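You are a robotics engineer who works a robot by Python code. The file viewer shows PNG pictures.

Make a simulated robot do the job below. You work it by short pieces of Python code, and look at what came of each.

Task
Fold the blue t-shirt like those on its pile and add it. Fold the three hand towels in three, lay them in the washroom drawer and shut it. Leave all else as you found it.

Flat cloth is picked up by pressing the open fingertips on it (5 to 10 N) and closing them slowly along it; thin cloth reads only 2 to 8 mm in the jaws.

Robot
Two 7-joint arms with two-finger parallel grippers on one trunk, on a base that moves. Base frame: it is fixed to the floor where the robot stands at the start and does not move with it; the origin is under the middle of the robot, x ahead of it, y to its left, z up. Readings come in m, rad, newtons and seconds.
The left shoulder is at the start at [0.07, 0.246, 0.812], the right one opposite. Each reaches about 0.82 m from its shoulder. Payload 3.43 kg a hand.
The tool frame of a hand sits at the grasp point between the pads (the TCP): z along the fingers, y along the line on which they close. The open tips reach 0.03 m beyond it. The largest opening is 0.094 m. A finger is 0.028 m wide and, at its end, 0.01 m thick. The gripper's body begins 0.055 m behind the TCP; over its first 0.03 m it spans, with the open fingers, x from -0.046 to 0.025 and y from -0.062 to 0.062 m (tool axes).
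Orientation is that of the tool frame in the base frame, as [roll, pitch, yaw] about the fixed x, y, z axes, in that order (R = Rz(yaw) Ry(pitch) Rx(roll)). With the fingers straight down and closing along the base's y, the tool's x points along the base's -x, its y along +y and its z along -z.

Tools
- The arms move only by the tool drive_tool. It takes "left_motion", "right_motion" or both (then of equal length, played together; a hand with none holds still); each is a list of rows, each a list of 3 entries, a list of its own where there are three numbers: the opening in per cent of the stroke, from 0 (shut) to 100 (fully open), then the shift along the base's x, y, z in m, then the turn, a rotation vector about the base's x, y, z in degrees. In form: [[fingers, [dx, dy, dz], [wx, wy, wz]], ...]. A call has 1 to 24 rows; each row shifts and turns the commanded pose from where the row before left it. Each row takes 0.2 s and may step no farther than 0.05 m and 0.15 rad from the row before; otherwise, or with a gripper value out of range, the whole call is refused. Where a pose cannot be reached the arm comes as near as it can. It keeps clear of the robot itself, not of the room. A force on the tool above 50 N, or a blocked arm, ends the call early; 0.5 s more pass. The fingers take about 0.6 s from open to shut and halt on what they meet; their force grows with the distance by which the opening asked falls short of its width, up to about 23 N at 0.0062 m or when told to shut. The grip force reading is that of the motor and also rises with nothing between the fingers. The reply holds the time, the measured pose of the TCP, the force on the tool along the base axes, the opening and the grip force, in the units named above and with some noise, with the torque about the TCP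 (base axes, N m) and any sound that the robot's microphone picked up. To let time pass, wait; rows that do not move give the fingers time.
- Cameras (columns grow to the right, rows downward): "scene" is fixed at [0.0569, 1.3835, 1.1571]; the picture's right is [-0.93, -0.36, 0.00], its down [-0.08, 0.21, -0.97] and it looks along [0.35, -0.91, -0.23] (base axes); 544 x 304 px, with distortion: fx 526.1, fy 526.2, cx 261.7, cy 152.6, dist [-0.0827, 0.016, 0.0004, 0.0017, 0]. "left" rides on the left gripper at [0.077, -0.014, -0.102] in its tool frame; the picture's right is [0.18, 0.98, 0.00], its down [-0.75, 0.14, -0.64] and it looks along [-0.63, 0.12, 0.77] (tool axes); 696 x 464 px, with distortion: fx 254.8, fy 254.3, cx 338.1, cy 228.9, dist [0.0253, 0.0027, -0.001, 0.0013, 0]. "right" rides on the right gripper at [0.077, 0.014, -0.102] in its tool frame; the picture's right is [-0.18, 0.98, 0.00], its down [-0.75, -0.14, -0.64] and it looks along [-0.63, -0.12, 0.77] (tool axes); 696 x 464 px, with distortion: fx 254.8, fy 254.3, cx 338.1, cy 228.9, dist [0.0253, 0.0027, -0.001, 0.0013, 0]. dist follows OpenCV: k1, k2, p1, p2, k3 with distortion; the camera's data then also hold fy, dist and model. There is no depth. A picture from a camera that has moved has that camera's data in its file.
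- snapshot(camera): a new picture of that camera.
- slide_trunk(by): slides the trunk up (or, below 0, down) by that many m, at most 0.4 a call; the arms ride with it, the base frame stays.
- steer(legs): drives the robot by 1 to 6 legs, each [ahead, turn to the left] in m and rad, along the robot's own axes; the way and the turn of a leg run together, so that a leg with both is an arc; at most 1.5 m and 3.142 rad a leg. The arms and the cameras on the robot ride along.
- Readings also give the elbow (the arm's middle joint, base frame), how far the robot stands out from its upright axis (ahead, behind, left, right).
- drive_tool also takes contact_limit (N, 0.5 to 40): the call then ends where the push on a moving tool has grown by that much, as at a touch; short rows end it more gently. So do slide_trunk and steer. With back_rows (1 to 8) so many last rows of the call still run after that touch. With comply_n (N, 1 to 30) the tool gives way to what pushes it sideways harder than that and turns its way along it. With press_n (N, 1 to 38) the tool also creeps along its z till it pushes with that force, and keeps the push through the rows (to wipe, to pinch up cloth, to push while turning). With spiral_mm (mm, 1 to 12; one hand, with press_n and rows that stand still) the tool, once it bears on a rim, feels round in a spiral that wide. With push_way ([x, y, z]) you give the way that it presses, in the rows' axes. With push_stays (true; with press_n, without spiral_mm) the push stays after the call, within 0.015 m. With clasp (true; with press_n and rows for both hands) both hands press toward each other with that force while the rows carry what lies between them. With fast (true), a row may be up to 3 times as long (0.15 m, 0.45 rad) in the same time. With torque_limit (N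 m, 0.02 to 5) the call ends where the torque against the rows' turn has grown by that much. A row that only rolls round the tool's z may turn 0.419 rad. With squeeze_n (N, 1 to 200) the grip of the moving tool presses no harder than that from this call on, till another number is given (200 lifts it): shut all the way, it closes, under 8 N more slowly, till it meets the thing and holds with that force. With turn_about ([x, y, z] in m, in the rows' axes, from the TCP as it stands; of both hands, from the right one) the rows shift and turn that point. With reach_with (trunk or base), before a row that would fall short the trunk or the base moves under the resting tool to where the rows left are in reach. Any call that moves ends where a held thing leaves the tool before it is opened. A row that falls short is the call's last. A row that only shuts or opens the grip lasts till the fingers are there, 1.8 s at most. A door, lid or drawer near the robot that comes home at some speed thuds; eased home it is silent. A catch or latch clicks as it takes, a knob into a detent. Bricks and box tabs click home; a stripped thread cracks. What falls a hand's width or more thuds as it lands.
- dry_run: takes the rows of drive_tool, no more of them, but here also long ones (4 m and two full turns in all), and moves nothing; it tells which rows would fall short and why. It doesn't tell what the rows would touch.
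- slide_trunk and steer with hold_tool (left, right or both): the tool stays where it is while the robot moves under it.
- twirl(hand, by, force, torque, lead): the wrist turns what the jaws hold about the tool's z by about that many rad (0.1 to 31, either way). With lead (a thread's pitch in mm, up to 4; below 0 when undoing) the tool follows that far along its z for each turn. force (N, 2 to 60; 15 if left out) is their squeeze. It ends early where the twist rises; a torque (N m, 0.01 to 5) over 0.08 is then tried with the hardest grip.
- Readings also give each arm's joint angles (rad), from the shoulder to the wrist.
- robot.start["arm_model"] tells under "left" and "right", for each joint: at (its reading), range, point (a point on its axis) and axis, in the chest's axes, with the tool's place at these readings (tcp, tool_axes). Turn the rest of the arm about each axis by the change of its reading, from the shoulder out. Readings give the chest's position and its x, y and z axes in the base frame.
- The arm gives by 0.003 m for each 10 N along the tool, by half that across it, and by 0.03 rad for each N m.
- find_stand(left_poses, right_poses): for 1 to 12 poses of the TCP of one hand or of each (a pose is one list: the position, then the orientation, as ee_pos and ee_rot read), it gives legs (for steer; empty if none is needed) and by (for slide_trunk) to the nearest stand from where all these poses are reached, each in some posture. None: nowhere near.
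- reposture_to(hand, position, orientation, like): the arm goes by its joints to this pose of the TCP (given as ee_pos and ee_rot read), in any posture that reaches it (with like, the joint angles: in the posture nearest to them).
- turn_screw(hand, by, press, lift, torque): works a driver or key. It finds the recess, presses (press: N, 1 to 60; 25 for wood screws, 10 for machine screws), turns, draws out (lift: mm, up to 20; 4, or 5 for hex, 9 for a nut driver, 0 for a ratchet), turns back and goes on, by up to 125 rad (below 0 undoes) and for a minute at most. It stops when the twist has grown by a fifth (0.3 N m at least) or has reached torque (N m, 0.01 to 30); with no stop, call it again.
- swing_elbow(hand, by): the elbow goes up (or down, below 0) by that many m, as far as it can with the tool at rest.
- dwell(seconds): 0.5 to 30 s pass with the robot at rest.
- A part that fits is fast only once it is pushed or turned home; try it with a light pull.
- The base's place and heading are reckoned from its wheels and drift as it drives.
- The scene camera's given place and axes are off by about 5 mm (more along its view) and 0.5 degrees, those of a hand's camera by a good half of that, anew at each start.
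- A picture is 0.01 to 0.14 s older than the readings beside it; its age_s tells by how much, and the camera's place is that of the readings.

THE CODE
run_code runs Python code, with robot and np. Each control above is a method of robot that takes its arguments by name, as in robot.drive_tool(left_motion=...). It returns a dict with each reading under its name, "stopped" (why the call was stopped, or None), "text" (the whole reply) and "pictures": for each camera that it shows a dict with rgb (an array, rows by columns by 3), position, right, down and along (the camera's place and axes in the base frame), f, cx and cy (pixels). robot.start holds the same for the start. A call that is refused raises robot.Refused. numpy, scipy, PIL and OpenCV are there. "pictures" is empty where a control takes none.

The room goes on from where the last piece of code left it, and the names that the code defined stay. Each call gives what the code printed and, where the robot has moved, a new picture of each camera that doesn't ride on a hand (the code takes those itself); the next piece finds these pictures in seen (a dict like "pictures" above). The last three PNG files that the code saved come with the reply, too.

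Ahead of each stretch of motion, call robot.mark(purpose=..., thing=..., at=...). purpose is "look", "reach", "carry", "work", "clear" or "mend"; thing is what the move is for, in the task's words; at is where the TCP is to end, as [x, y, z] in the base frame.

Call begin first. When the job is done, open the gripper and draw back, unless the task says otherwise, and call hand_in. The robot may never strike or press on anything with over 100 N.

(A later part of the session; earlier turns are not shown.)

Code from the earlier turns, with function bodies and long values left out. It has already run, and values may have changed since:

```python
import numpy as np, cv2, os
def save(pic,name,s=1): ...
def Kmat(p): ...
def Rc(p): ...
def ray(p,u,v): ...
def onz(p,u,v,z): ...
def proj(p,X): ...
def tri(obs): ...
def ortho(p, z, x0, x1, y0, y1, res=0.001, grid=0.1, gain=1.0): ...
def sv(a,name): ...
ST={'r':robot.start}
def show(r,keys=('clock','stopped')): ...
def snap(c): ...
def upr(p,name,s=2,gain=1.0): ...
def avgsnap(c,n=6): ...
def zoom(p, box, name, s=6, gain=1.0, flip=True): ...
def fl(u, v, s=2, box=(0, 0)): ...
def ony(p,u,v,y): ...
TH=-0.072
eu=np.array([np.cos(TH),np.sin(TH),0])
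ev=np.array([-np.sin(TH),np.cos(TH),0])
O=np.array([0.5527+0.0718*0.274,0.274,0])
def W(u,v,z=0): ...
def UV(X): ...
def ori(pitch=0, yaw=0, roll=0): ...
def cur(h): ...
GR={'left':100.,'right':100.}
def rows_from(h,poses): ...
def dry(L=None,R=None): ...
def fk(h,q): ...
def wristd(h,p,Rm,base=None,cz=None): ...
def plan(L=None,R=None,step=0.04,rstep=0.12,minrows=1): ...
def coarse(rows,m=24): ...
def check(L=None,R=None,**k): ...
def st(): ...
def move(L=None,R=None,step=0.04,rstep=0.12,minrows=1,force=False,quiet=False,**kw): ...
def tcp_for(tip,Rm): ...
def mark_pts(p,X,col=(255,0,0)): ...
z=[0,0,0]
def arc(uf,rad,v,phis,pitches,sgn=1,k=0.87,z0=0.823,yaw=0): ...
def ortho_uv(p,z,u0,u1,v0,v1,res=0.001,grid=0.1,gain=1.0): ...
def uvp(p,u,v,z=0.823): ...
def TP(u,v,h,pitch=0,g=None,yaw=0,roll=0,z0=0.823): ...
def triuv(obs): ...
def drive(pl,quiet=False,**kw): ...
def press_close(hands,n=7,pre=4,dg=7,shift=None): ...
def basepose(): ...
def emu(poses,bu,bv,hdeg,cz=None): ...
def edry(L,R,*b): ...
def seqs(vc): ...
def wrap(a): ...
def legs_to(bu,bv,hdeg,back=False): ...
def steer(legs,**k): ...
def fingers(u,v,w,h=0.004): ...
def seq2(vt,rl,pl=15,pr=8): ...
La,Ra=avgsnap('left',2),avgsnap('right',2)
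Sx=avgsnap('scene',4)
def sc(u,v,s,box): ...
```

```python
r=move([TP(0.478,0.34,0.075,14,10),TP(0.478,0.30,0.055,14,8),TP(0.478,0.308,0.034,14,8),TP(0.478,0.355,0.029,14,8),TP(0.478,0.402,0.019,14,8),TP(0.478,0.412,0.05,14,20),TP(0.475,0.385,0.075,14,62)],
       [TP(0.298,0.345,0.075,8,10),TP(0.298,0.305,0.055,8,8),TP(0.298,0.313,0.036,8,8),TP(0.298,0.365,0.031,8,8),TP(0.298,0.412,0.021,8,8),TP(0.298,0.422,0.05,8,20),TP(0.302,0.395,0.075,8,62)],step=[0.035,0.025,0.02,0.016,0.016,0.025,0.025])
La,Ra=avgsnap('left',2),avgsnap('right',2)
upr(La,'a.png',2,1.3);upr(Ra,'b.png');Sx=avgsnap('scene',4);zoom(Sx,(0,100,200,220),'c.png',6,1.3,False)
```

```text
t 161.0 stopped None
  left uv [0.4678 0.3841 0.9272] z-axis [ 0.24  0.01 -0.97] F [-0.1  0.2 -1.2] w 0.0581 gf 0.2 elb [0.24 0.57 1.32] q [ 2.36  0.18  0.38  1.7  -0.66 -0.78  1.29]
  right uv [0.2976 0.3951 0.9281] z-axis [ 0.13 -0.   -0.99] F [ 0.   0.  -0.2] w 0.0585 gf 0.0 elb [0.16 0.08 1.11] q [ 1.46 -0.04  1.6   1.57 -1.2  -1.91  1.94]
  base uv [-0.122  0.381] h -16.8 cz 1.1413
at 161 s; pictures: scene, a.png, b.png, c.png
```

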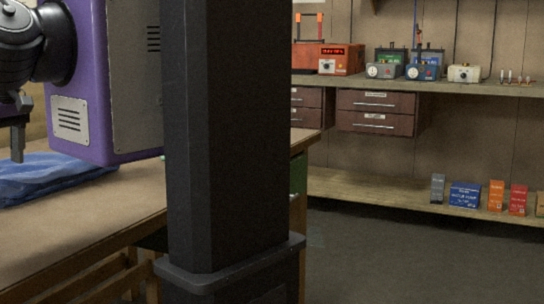

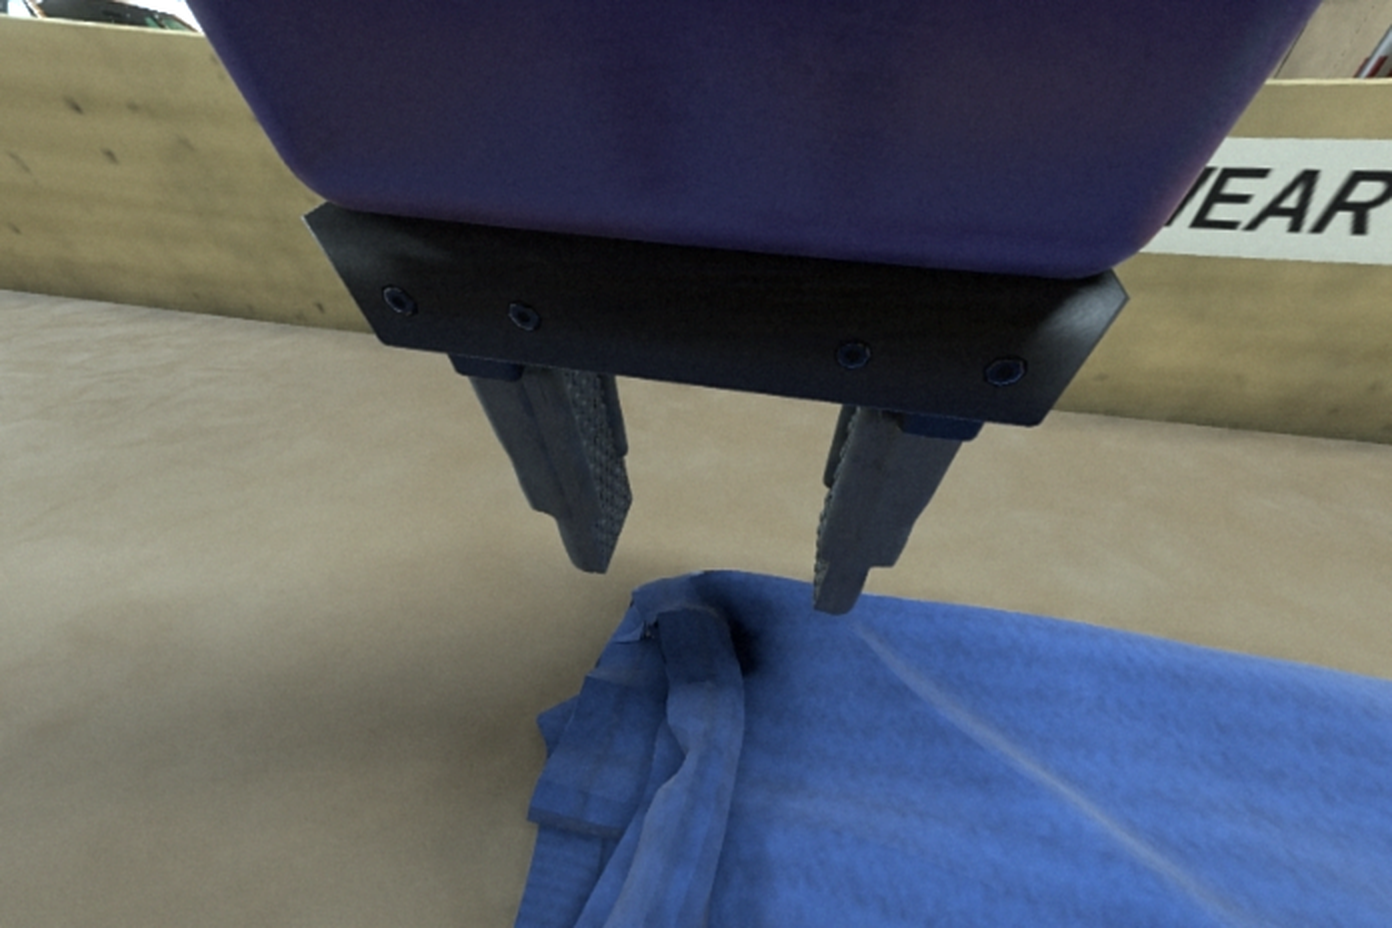

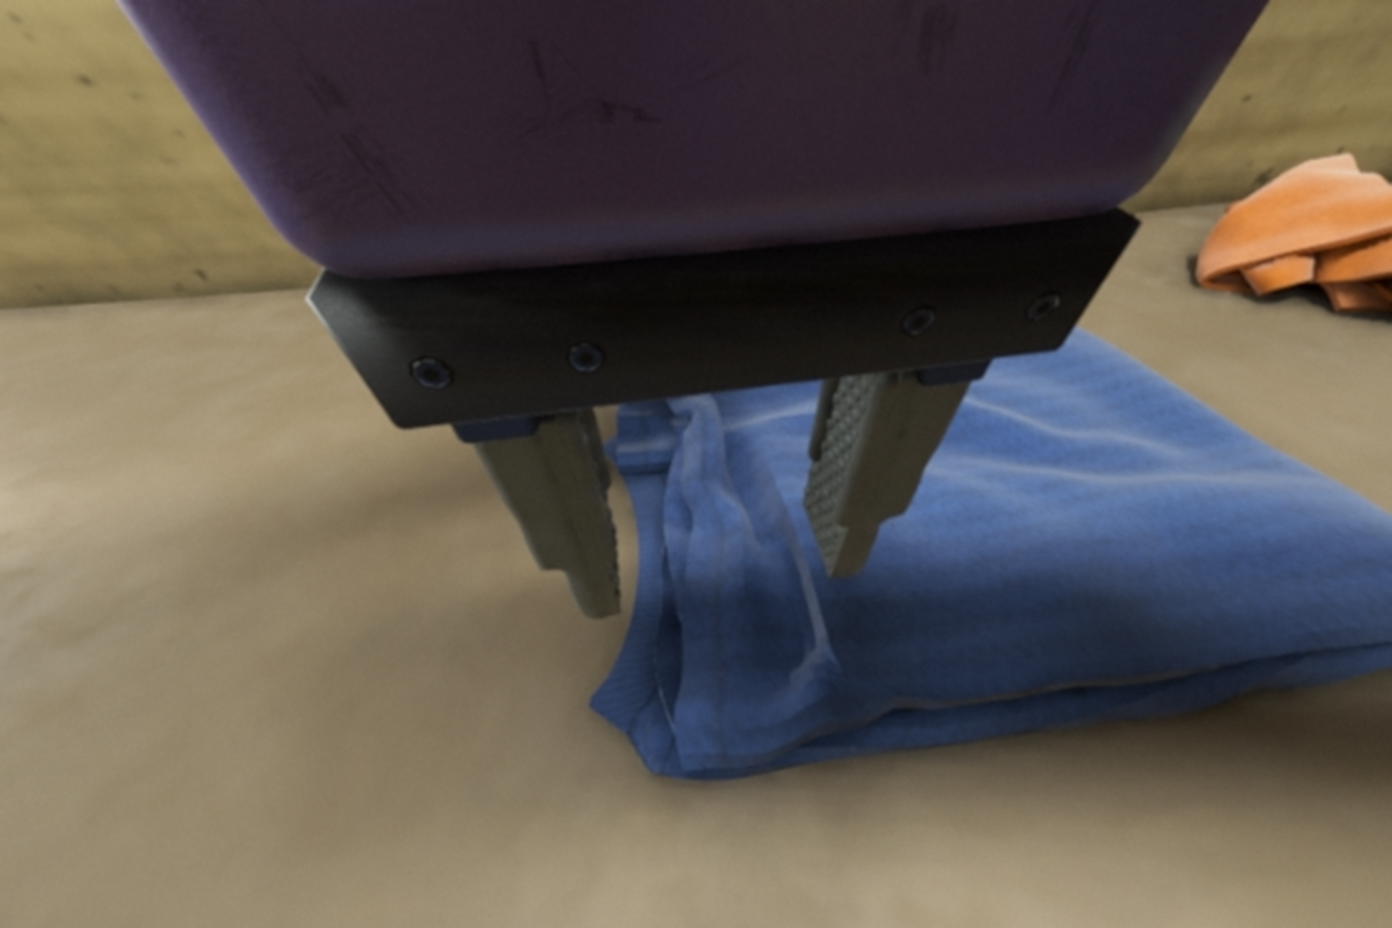

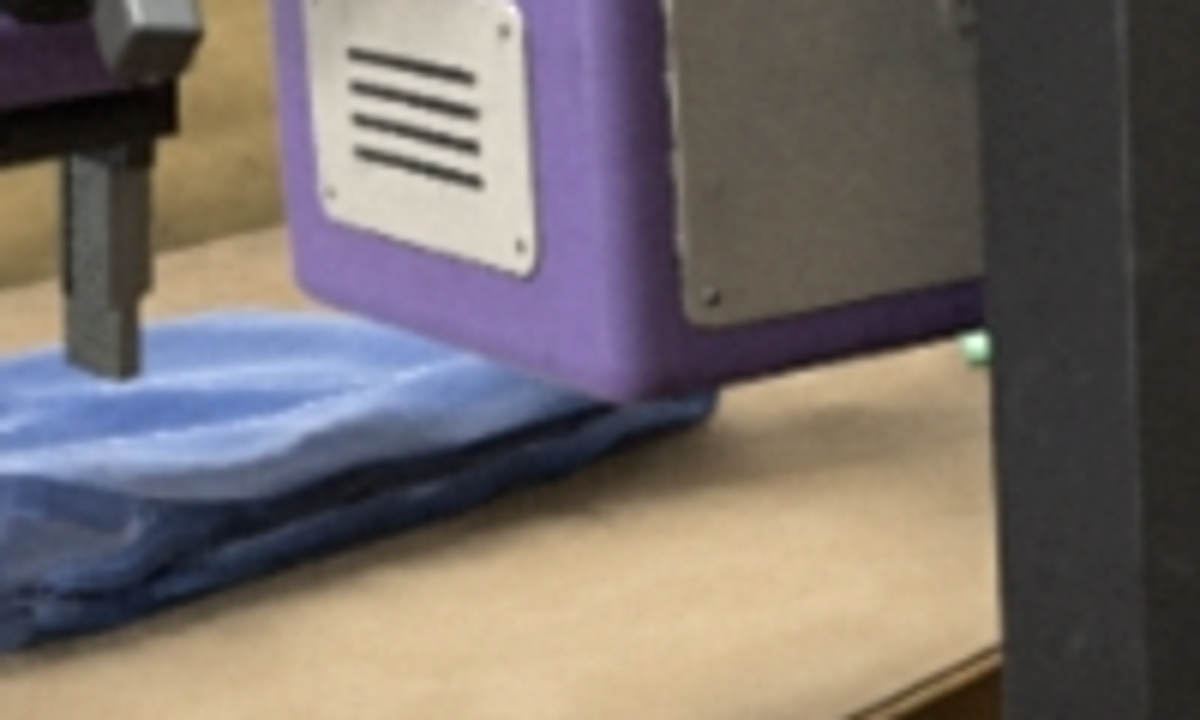

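```python
print('near hem',uvp(Ra,680,765,0.835),'near shoulder',uvp(Ra,650,768,0.824),'far hem',uvp(La,633,593,0.835),uvp(La,700,572,0.84),uvp(La,530,820,0.83))
def press_close(hands,n=7,pre=4,dg=8,shift=None,last=16):
    g0=max(GR[h] for h in hands);k=int(np.ceil((g0-last)/dg))
    r=drive({h:[[GR[h],z,z]]*pre for h in hands},quiet=True,press_n=n,push_way=[0,0,-1],push_stays=True)
    for i in range(3):
        if all(r[h+'_ft_force'][2]>0.6*n for h in hands): break
        r=drive({h:[[GR[h],z,z]]*3 for h in hands},quiet=True,press_n=n,push_way=[0,0,-1],push_stays=True)
    print('pressed',[(h,round(float(cur(h)[0][2]),4),r[h+'_ft_force']) for h in hands])
    pl={}
    for h in hands:
        gs=list(np.linspace(GR[h],last,k+1)[1:]);s=z if not shift or h not in shift else [float(a) for a in np.array(shift[h])/k]
        pl[h]=[[float(g),s,z] for g in gs]+[[0,z,z]]*2
    return drive(pl,press_n=n,push_way=[0,0,-1])
robot.mark(purpose='reach',thing='folded blue t-shirt: collar end',at=list(W(0.48,0.36,0.86)))
r=move([TP(0.487,0.357,0.05,10,72),TP(0.487,0.357,0.016,10,72)],[TP(0.297,0.364,0.05,8,72),TP(0.297,0.364,0.016,8,72)],step=0.018,quiet=True)
r=press_close(['left','right'],n=9,shift={'left':-0.02*ev,'right':-0.02*ev})
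La,Ra=avgsnap('left',2),avgsnap('right',2)
zoom(La,(120,180,580,420),'a.png',3,1.6);zoom(Ra,(120,180,580,420),'b.png',3,1.6)
```

```text
near hem [0.267 0.415] near shoulder [0.271 0.425] far hem [0.504 0.422] [0.517 0.396] [0.42  0.428]
pressed [('left', 0.8605, [0.3, 0.1, 6.8]), ('right', 0.8604, [0.8, 0.0, 7.0])]
t 166.6 stopped None
  left uv [0.4807 0.3388 0.8606] z-axis [ 0.18 -0.   -0.98] F [-0.2  2.1  9.5] w 0.0103 gf 22.4 elb [0.27 0.53 1.26] q [ 2.1   0.08  0.43  1.43 -0.58 -0.81  1.26]
  right uv [0.2918 0.3459 0.8606] z-axis [ 0.14  0.   -0.99] F [1.2 2.7 8.8] w 0.0103 gf 22.3 elb [0.14 0.03 1.07] q [ 1.34  0.13  1.52  1.69 -1.38 -1.78  1.83]
  base uv [-0.122  0.381] h -16.8 cz 1.1398
at 167 s; pictures: scene, a.png, b.png
```

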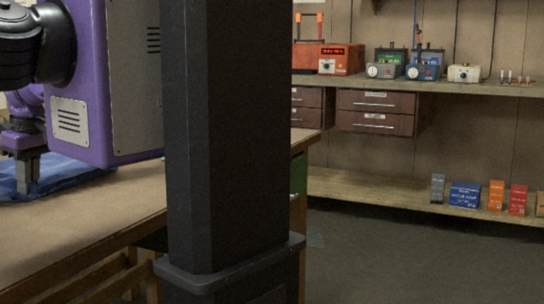

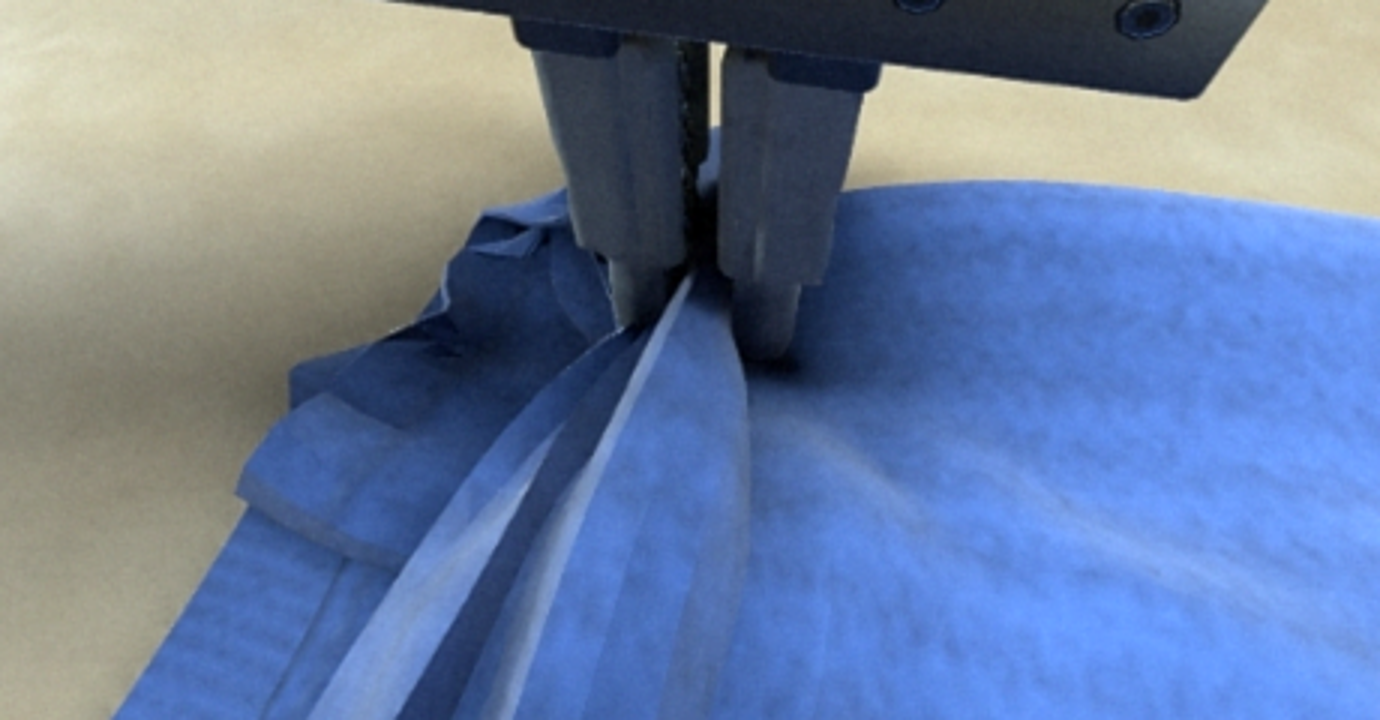

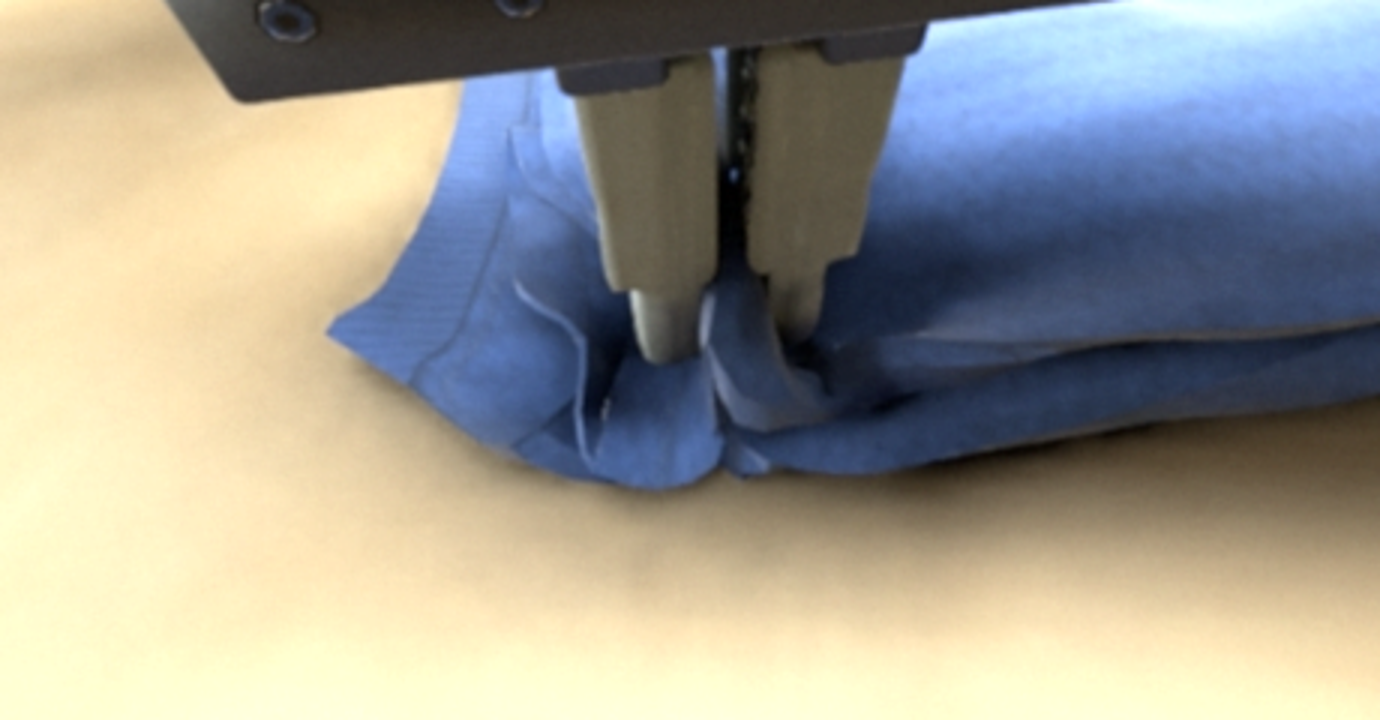

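```python
print('neck near now',UV(onz(Ra,*fl(327,333,3,(120,180)),0.822)))
robot.mark(purpose='carry',thing='folded blue t-shirt to its pile',at=list(W(0.42,0.95,0.93)))
r=move([TP(0.487,0.325,0.035,10),TP(0.487,0.295,0.07,10,roll=-5)],[TP(0.297,0.332,0.035,8),TP(0.297,0.302,0.07,8,roll=-5)],step=0.018)
La,Ra=avgsnap('left',2),avgsnap('right',2)
upr(La,'a.png',2,1.3);upr(Ra,'b.png');Sx=avgsnap('scene',4);zoom(Sx,(0,100,200,220),'c.png',6,1.5,False)
```

```text
neck near now [0.30586361 0.42309243 0.822     ]
t 168.1 stopped None
  left uv [0.4831 0.2964 0.9185] z-axis [ 0.17 -0.09 -0.98] F [-0.8 -0.2 -1.6] w 0.0095 gf 21.3 elb [0.26 0.53 1.28] q [ 2.17  0.08  0.52  1.4  -0.48 -0.9   1.23]
  right uv [0.2941 0.3032 0.9184] z-axis [ 0.14 -0.09 -0.99] F [ 0.2  0.6 -0.7] w 0.0091 gf 20.5 elb [0.14 0.01 1.12] q [ 1.5   0.21  1.54  1.77 -1.18 -1.92  1.9 ]
  base uv [-0.122  0.381] h -16.8 cz 1.1405
at 168 s; pictures: scene, a.png, b.png, c.png
```

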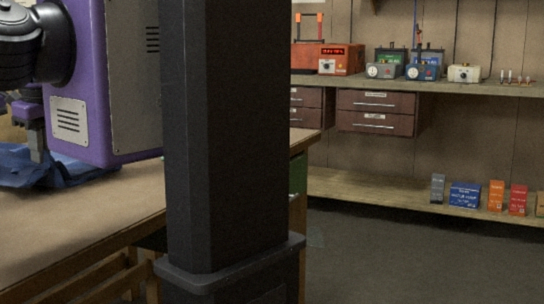

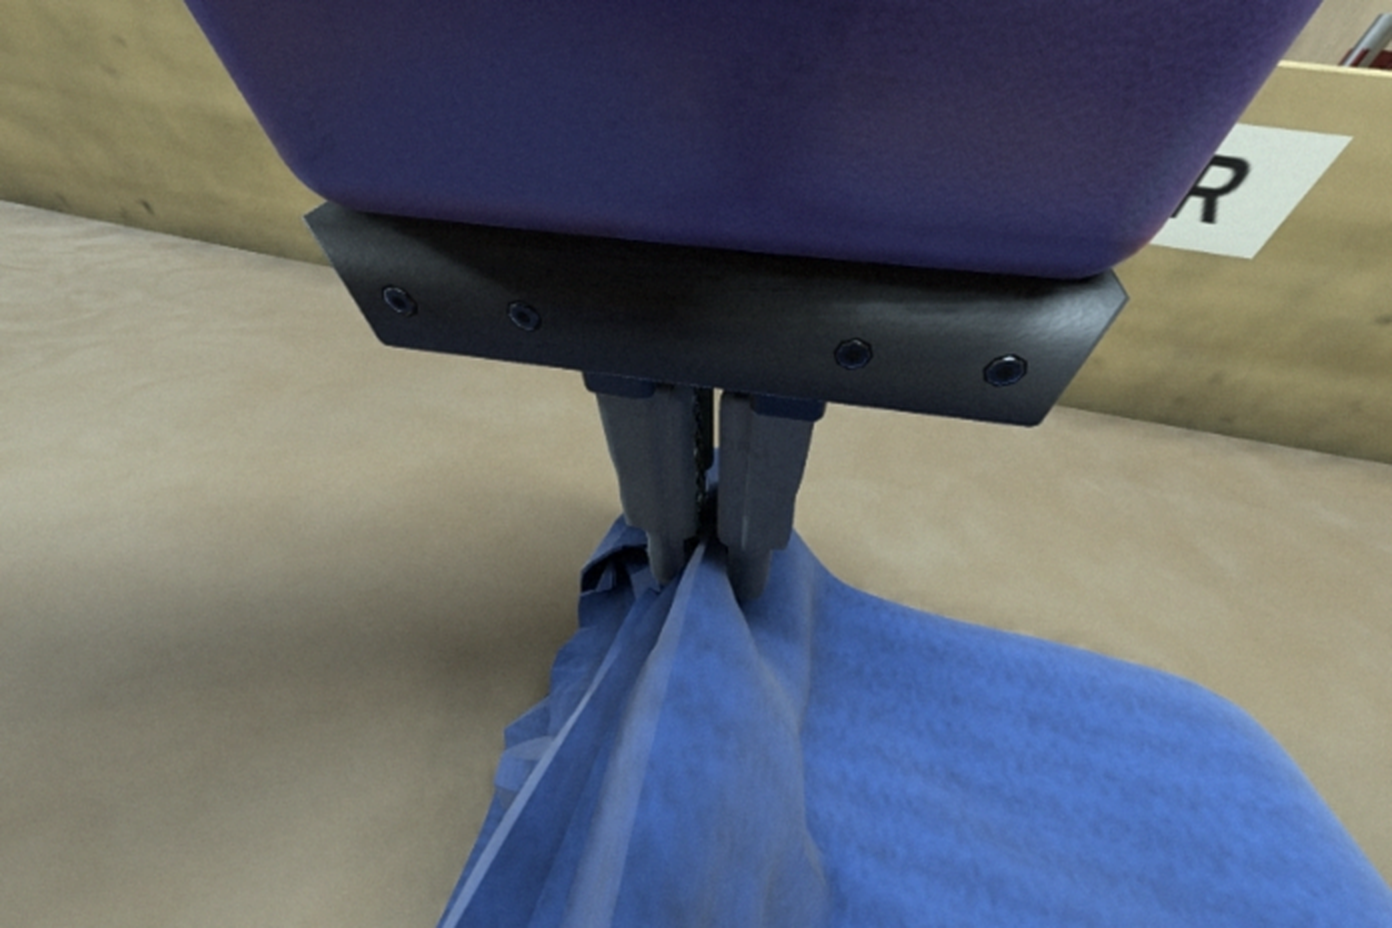

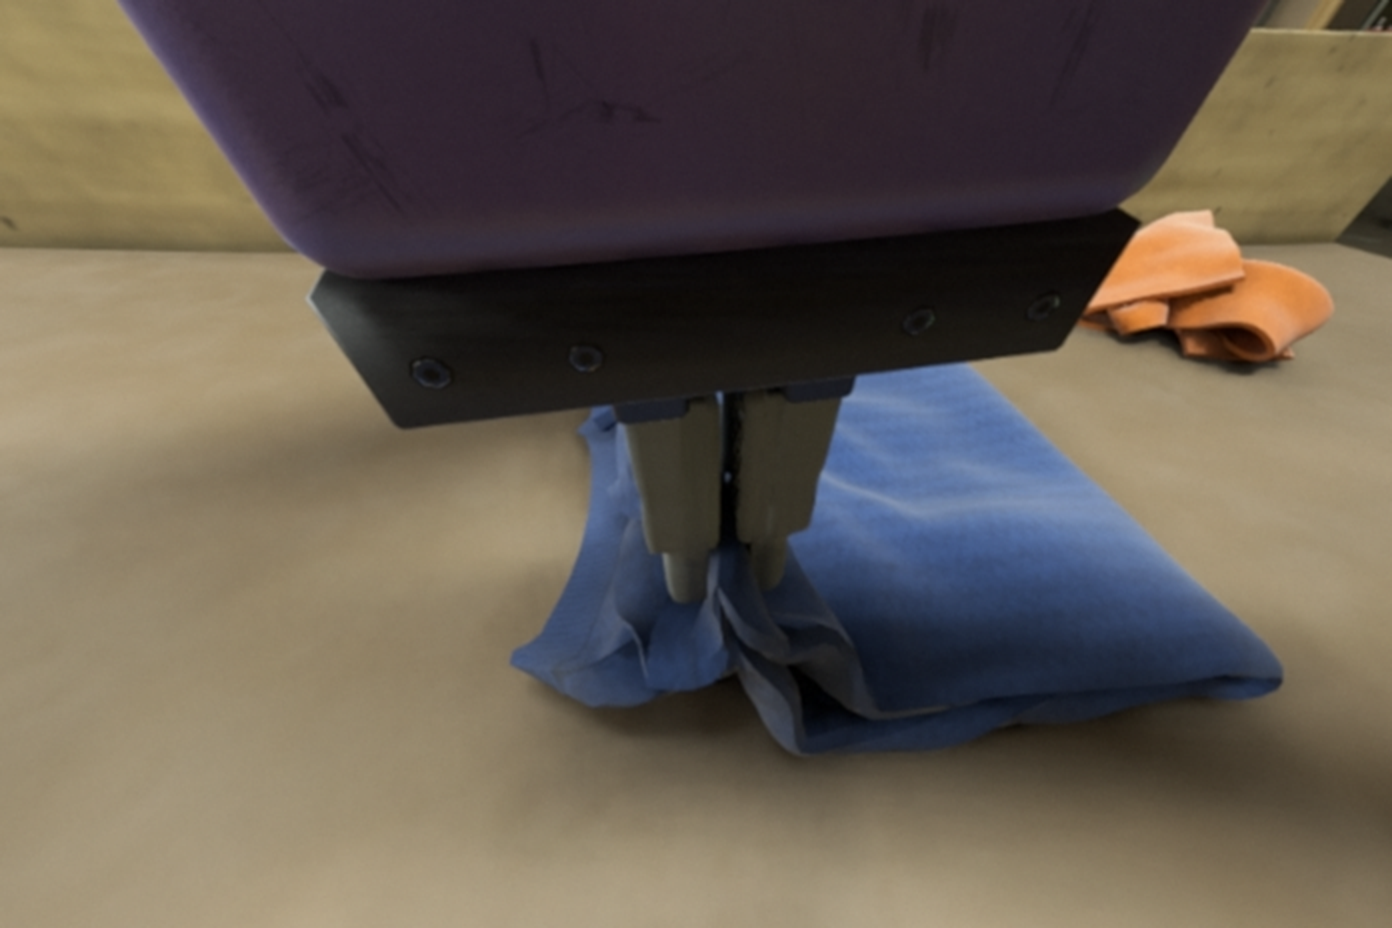

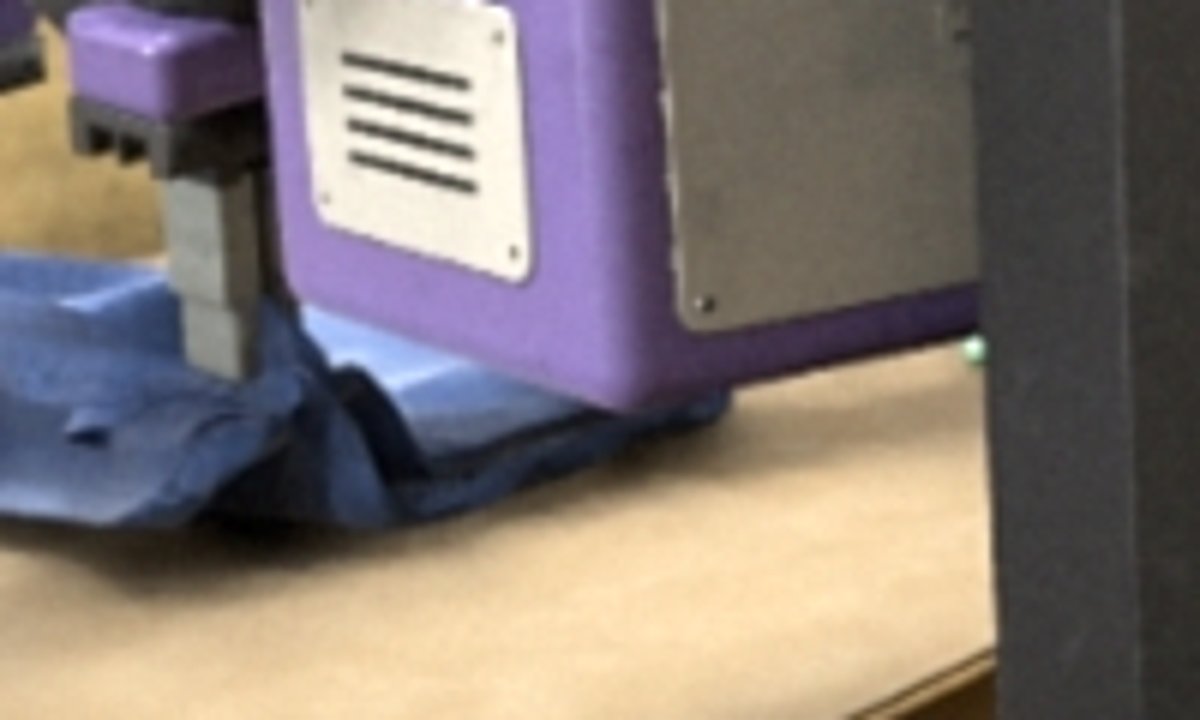

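```python
for px in [(155,262),(208,288),(305,240)]:
    X=onz(Sx,*px,0.80);b=basepose();d=X[:2]-b[:2];c,s=np.cos(b[2]),np.sin(b[2]);print('column collar',np.round([c*d[0]+s*d[1],-s*d[0]+c*d[1]],3))
def pair(u,v,h,yaw,roll=0,half=0.095,pl=10,pr=8,g=None,gr=None):
    a=np.radians(yaw);du,dv=half*np.cos(a),half*np.sin(a)
    return TP(u+du,v+dv,h,pl,g,yaw,roll),TP(u-du,v-dv,h,pr,g if gr is None else gr,yaw,roll)
def unz(ps): return [p[0] for p in ps],[p[1] for p in ps]
ps=[pair(0.392,0.22,0.14,-2,-10),pair(0.385,0.13,0.235,0,-15),pair(0.35,0.17,0.28,25,-10),pair(0.31,0.24,0.29,55,0),pair(0.29,0.29,0.29,73,5)]
print(check(*unz(ps)))
ps2=[pair(0.13,0.92,0.39,98,5),pair(0.09,0.90,0.31,98,5),pair(0.2,0.92,0.2,98,0),pair(0.32,0.935,0.10,98,0),pair(0.32,0.935,0.10,98,15)]
print(edry(*unz(ps2),-0.27,0.86,8,1.24))
```

```text
column collar [-0.014  0.074]
column collar [-0.14   0.074]
column collar [-0.133 -0.158]
every row is in reach
every row is in reach
at 168 s; pictures: scene
```

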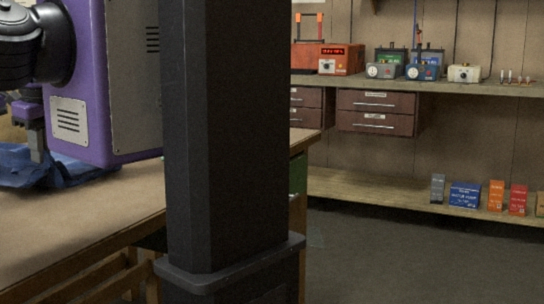

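```python
r=move(*unz(ps[:2]),step=0.03,quiet=True)
r=robot.slide_trunk(by=0.10);ST['r']=r
ps=[pair(0.35,0.17,0.37,25,-10),pair(0.31,0.24,0.38,55,0),pair(0.29,0.29,0.38,73,5)]
r=move(*unz(ps),step=0.028,rstep=0.1)
La,Ra=avgsnap('left',2),avgsnap('right',2)
upr(La,'a.png',1.5,1.3);upr(Ra,'b.png',1.5);save(snap('scene'),'c.png',2.5)
```

```text
t 175.8 stopped None
  left uv [0.3177 0.3756 1.233 ] z-axis [-0.03  0.19 -0.98] F [-0.1 -0.2 -0.5] w 0.0087 gf 19.7 elb [0.09 0.56 1.52] q [ 2.96  0.    0.44  1.8   0.27 -1.59  2.56]
  right uv [0.2625 0.1952 1.2339] z-axis [-0.03  0.16 -0.99] F [ 0.6  0.1 -0.4] w 0.0087 gf 19.8 elb [ 0.09 -0.07  1.27] q [ 1.65  0.55  2.    1.8  -0.34 -2.43  0.7 ]
  base uv [-0.122  0.381] h -16.8 cz 1.2408
at 177 s; pictures: scene, a.png, b.png, c.png
```

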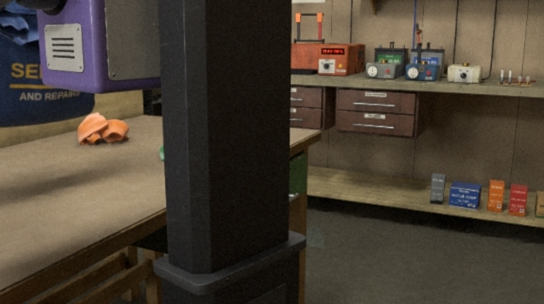

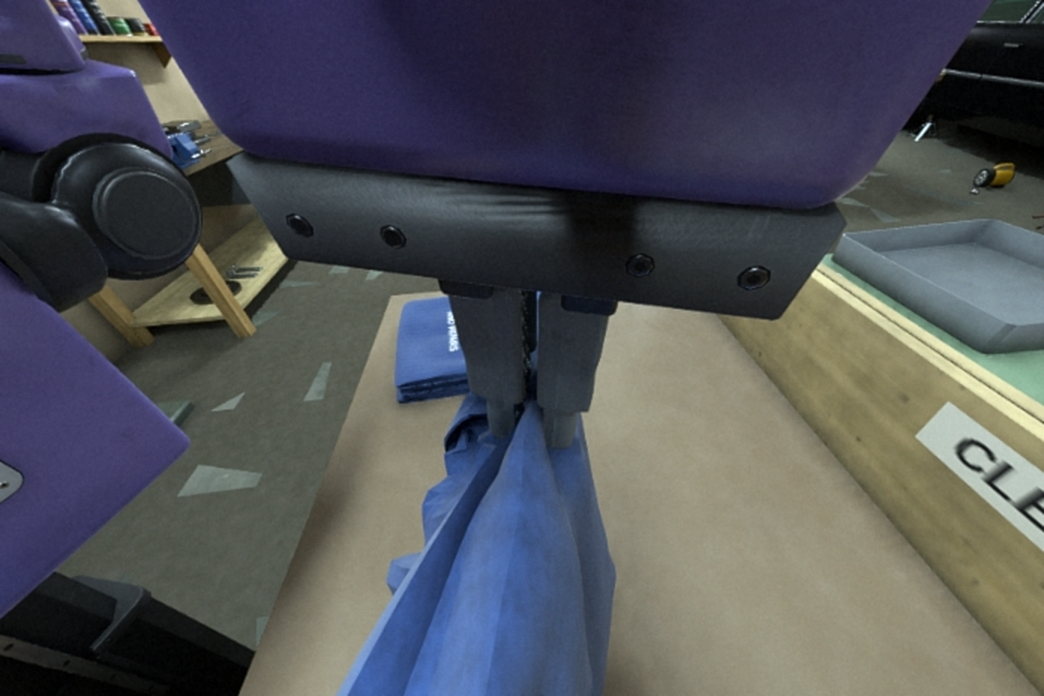

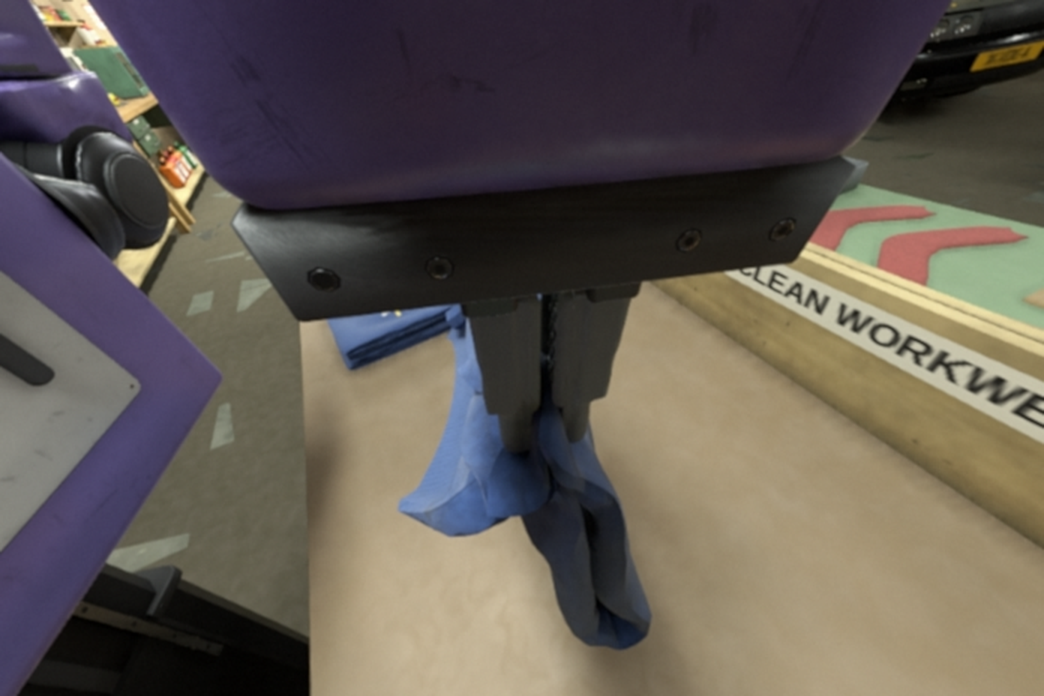

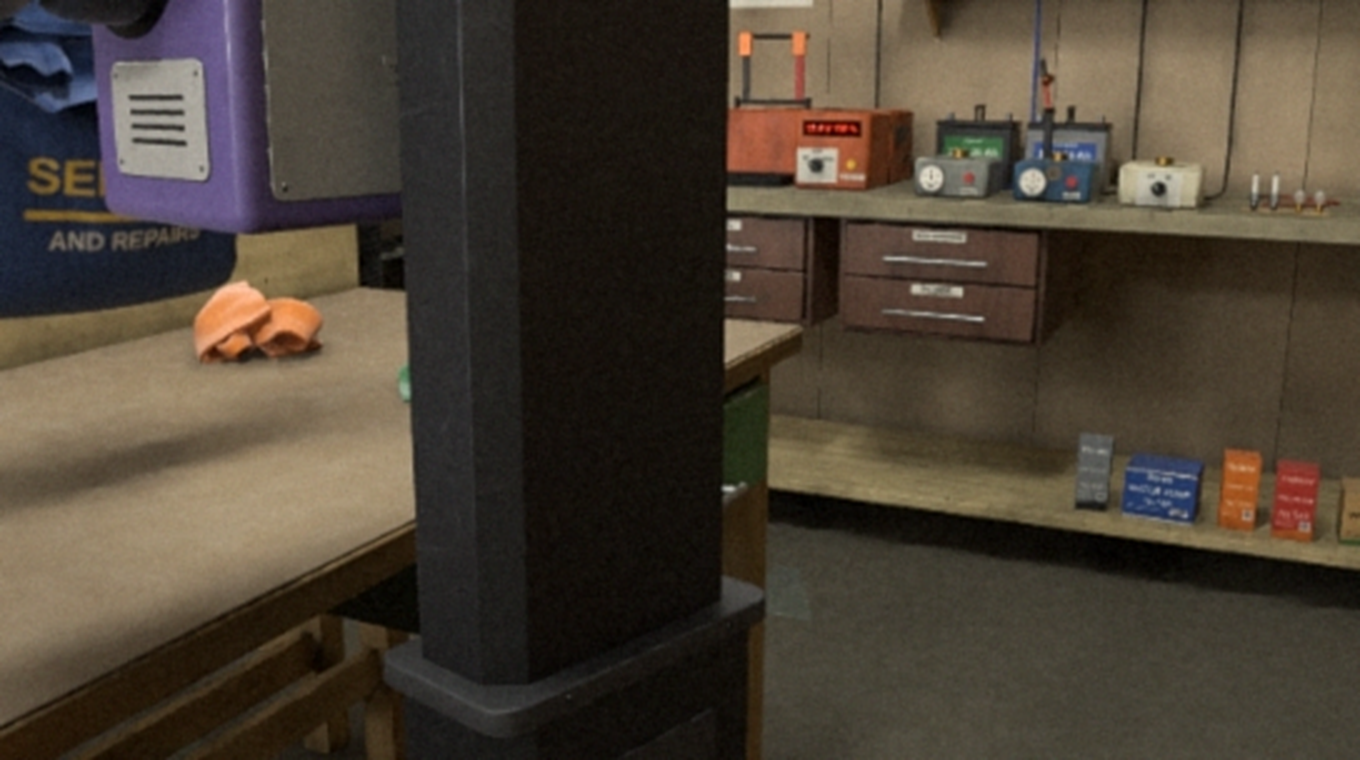

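```python
from scipy.optimize import fsolve
def sim_legs(legs,b=None):
    b=basepose()[:3].copy() if b is None else np.array(b,float)
    for d,a in legs:
        ch=d*(np.sinc(a/2/np.pi));b[:2]+=ch*np.array([np.cos(b[2]+a/2),np.sin(b[2]+a/2)]);b[2]+=a
    return b
def solve_legs(bu,bv,hdeg,d1,x0,d3=0.0):
    tg=W(bu,bv)[:2];hh=TH+np.radians(hdeg);b0=basepose()[2]
    def L(x): return [[d1,float(x[0])],[float(x[1]),0.0],[d3,float(wrap(hh-b0-x[0]))]]
    x=fsolve(lambda x:sim_legs(L(x))[:2]-tg,x0);return L(x)
Sx=snap('scene')
def onu(p,px,py,u):
    o,d=ray(p,px,py);t=(u-(o-O)@eu)/(d@eu);return UV(o+t*d).round(3)
print('bottom',onu(Sx,5,126,0.325),onu(Sx,90,115,0.27))
lg=solve_legs(-0.27,0.86,8,-0.08,[-1.0,-0.42]);print(lg)
r=steer(lg)
La,Ra=avgsnap('left',3),avgsnap('right',3)
upr(La,'a.png',2,1.3);upr(Ra,'b.png',2);sv(ortho_uv(Ra,0.872,-0.05,0.55,0.65,1.25,0.0006,0.05),'c.png')
```

```text
bottom [0.325 0.36  0.969] [0.27  0.172 0.967]
[[-0.08, -1.0507157751145706], [-0.43581148936907593, 0.0], [0.0, 1.486406241792209]]
t 186.9 stopped None
  left uv [0.12   1.0448 1.2333] z-axis [-0.11  0.15 -0.98] F [ 0.2  0.1 -0.5] w 0.0084 gf 18.7 elb [-0.17  1.1   1.52] q [ 2.96 -0.    0.44  1.79  0.27 -1.6   2.56]
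  right uv [0.1526 0.8587 1.2332] z-axis [-0.11  0.12 -0.99] F [ 0.9  0.  -0.6] w 0.0087 gf 19.4 elb [0.12 0.54 1.27] q [ 1.65  0.55  2.    1.79 -0.33 -2.42  0.7 ]
  base uv [-0.273  0.852] h 9.9 cz 1.2408
at 187 s; pictures: scene, a.png, b.png, c.png
```

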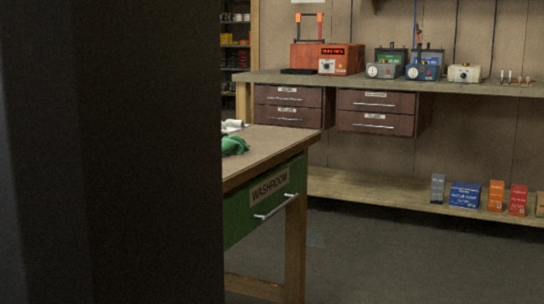

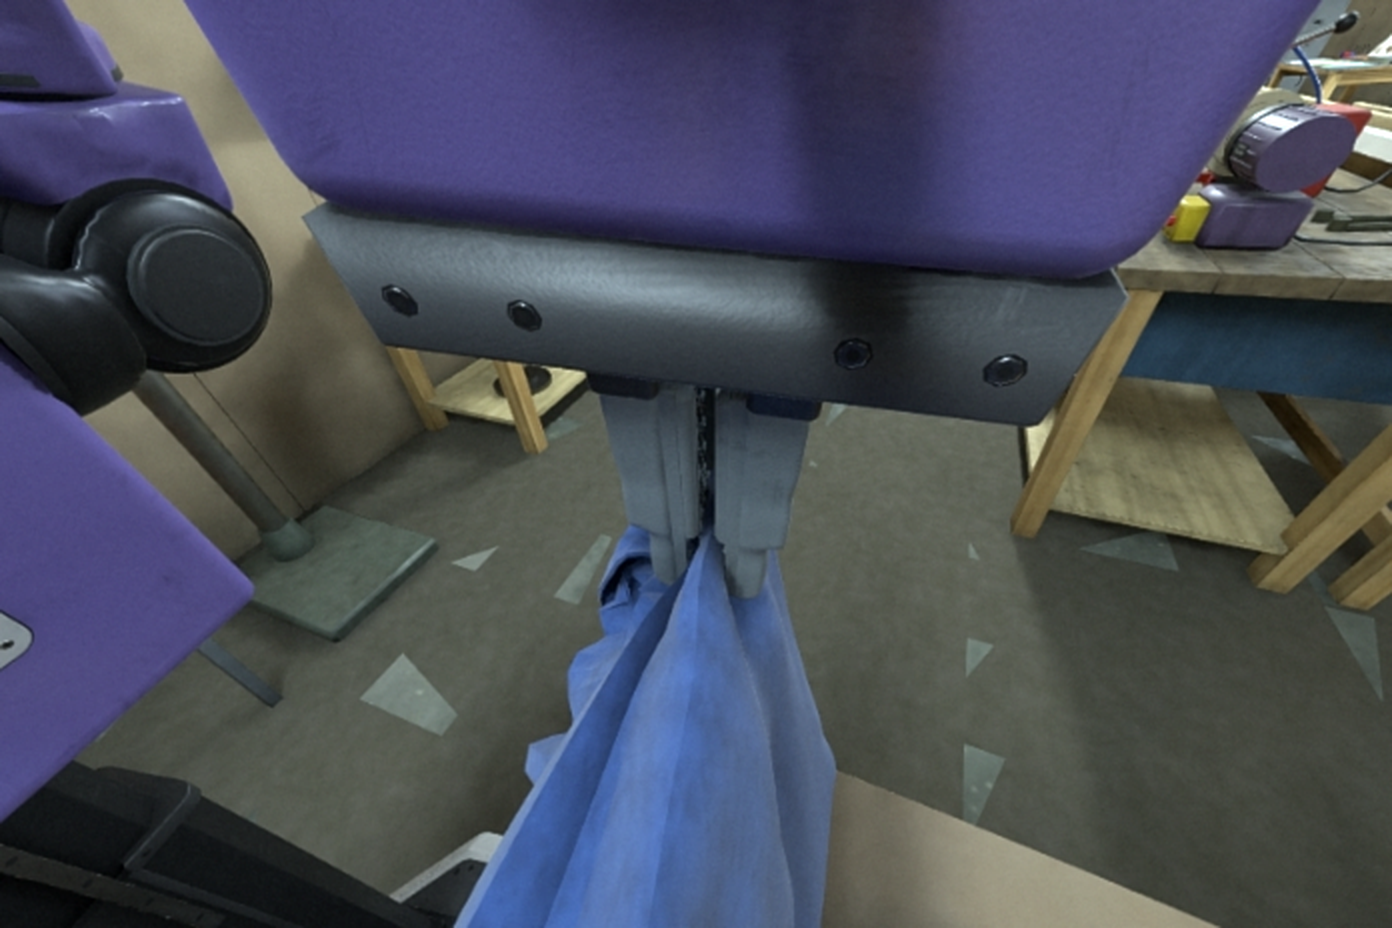

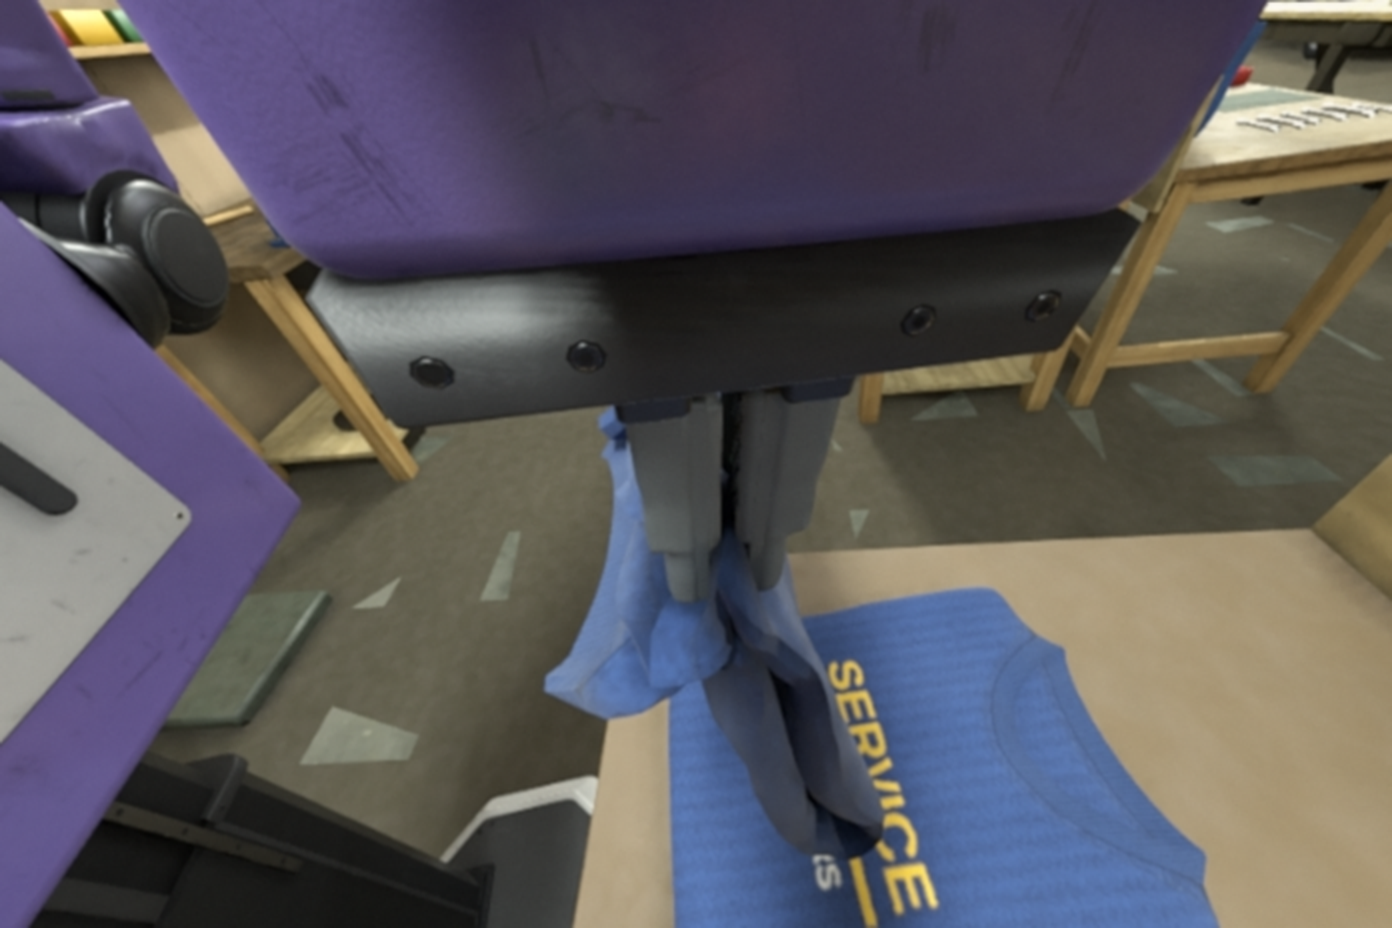

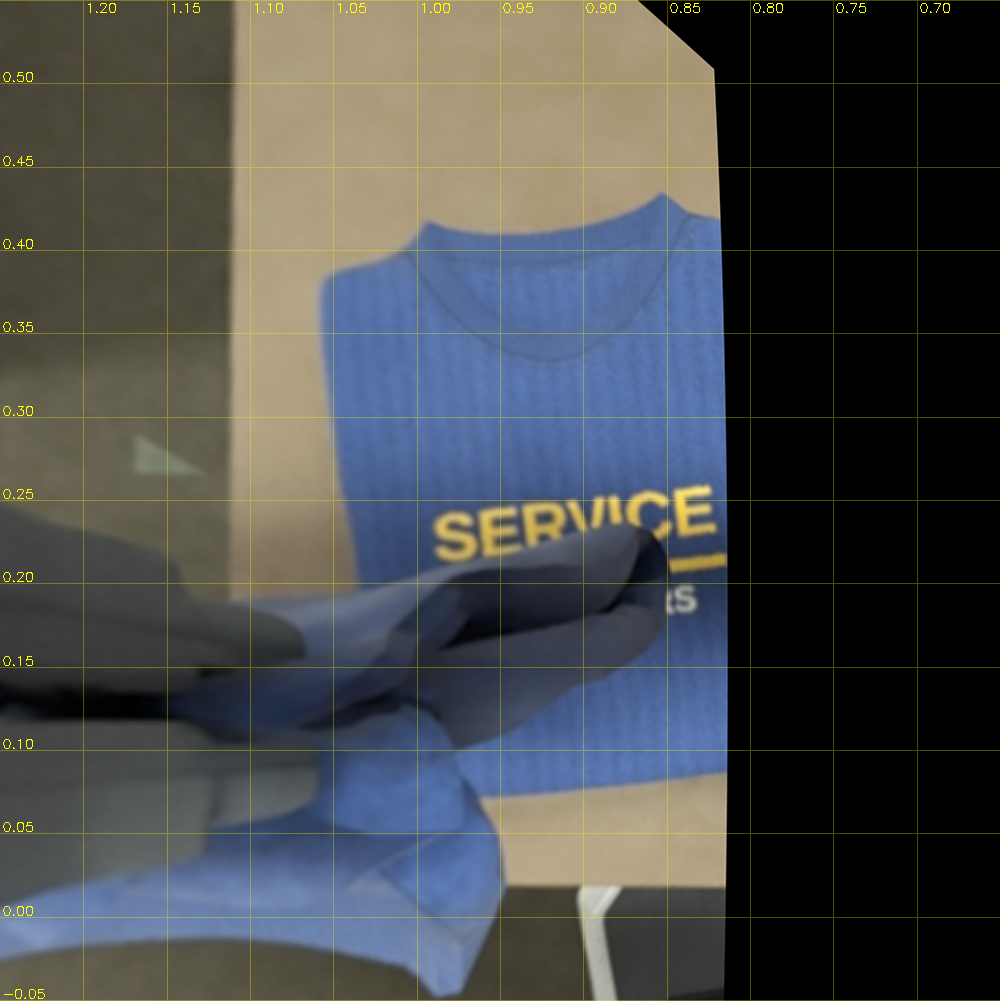

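```python
PA=np.radians(6.5)
def pp(s,zt,roll=0,lat=0,g=None,half=0.095,**k):
    return pair(0.079+s*np.cos(PA)-lat*np.sin(PA),0.885+s*np.sin(PA)+lat*np.cos(PA),zt-0.823,96.5,roll,half=half,g=g,**k)
ps=[pp(-0.02,1.17,5),pp(-0.045,1.125,5),pp(-0.025,1.10,6),pp(0.04,1.05,10),pp(0.11,0.995,14)]
print(check(*unz(ps+[pp(0.17,0.95,18),pp(0.21,0.925,22)])))
r=move(*unz(ps[:2]),step=0.02,quiet=True)
Ra=avgsnap('right',2);upr(Ra,'a.png',2)
r=move(*unz(ps[2:]),step=0.02)
La,Ra=avgsnap('left',2),avgsnap('right',2)
upr(La,'b.png',2,1.3);upr(Ra,'c.png',2)
```

```text
left hand would fall short: row 13 (row 13: the arm is stretched; short by 0.006 m and 0.0 rad; the last pose is in reach with the trunk moved by -0.05 m; with reach_with the robot looks for a place from which the rows are in reach)
t 194.2 stopped None
  left uv [0.1851 0.9875 1.0235] z-axis [-0.26  0.14 -0.96] F [0.1 0.3 0.1] w 0.0084 gf 18.0 elb [-0.01  1.09  1.4 ] q [ 2.26 -0.14  0.51  1.47  0.   -1.37  2.62]
  right uv [0.2065 0.7996 1.0236] z-axis [-0.25  0.1  -0.96] F [1.1 0.3 0.3] w 0.0087 gf 19.6 elb [0.09 0.5  1.15] q [ 1.11  0.69  2.03  1.75 -0.81 -2.24  0.28]
  base uv [-0.273  0.852] h 9.9 cz 1.2408
at 194 s; pictures: scene, a.png, b.png, c.png
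```

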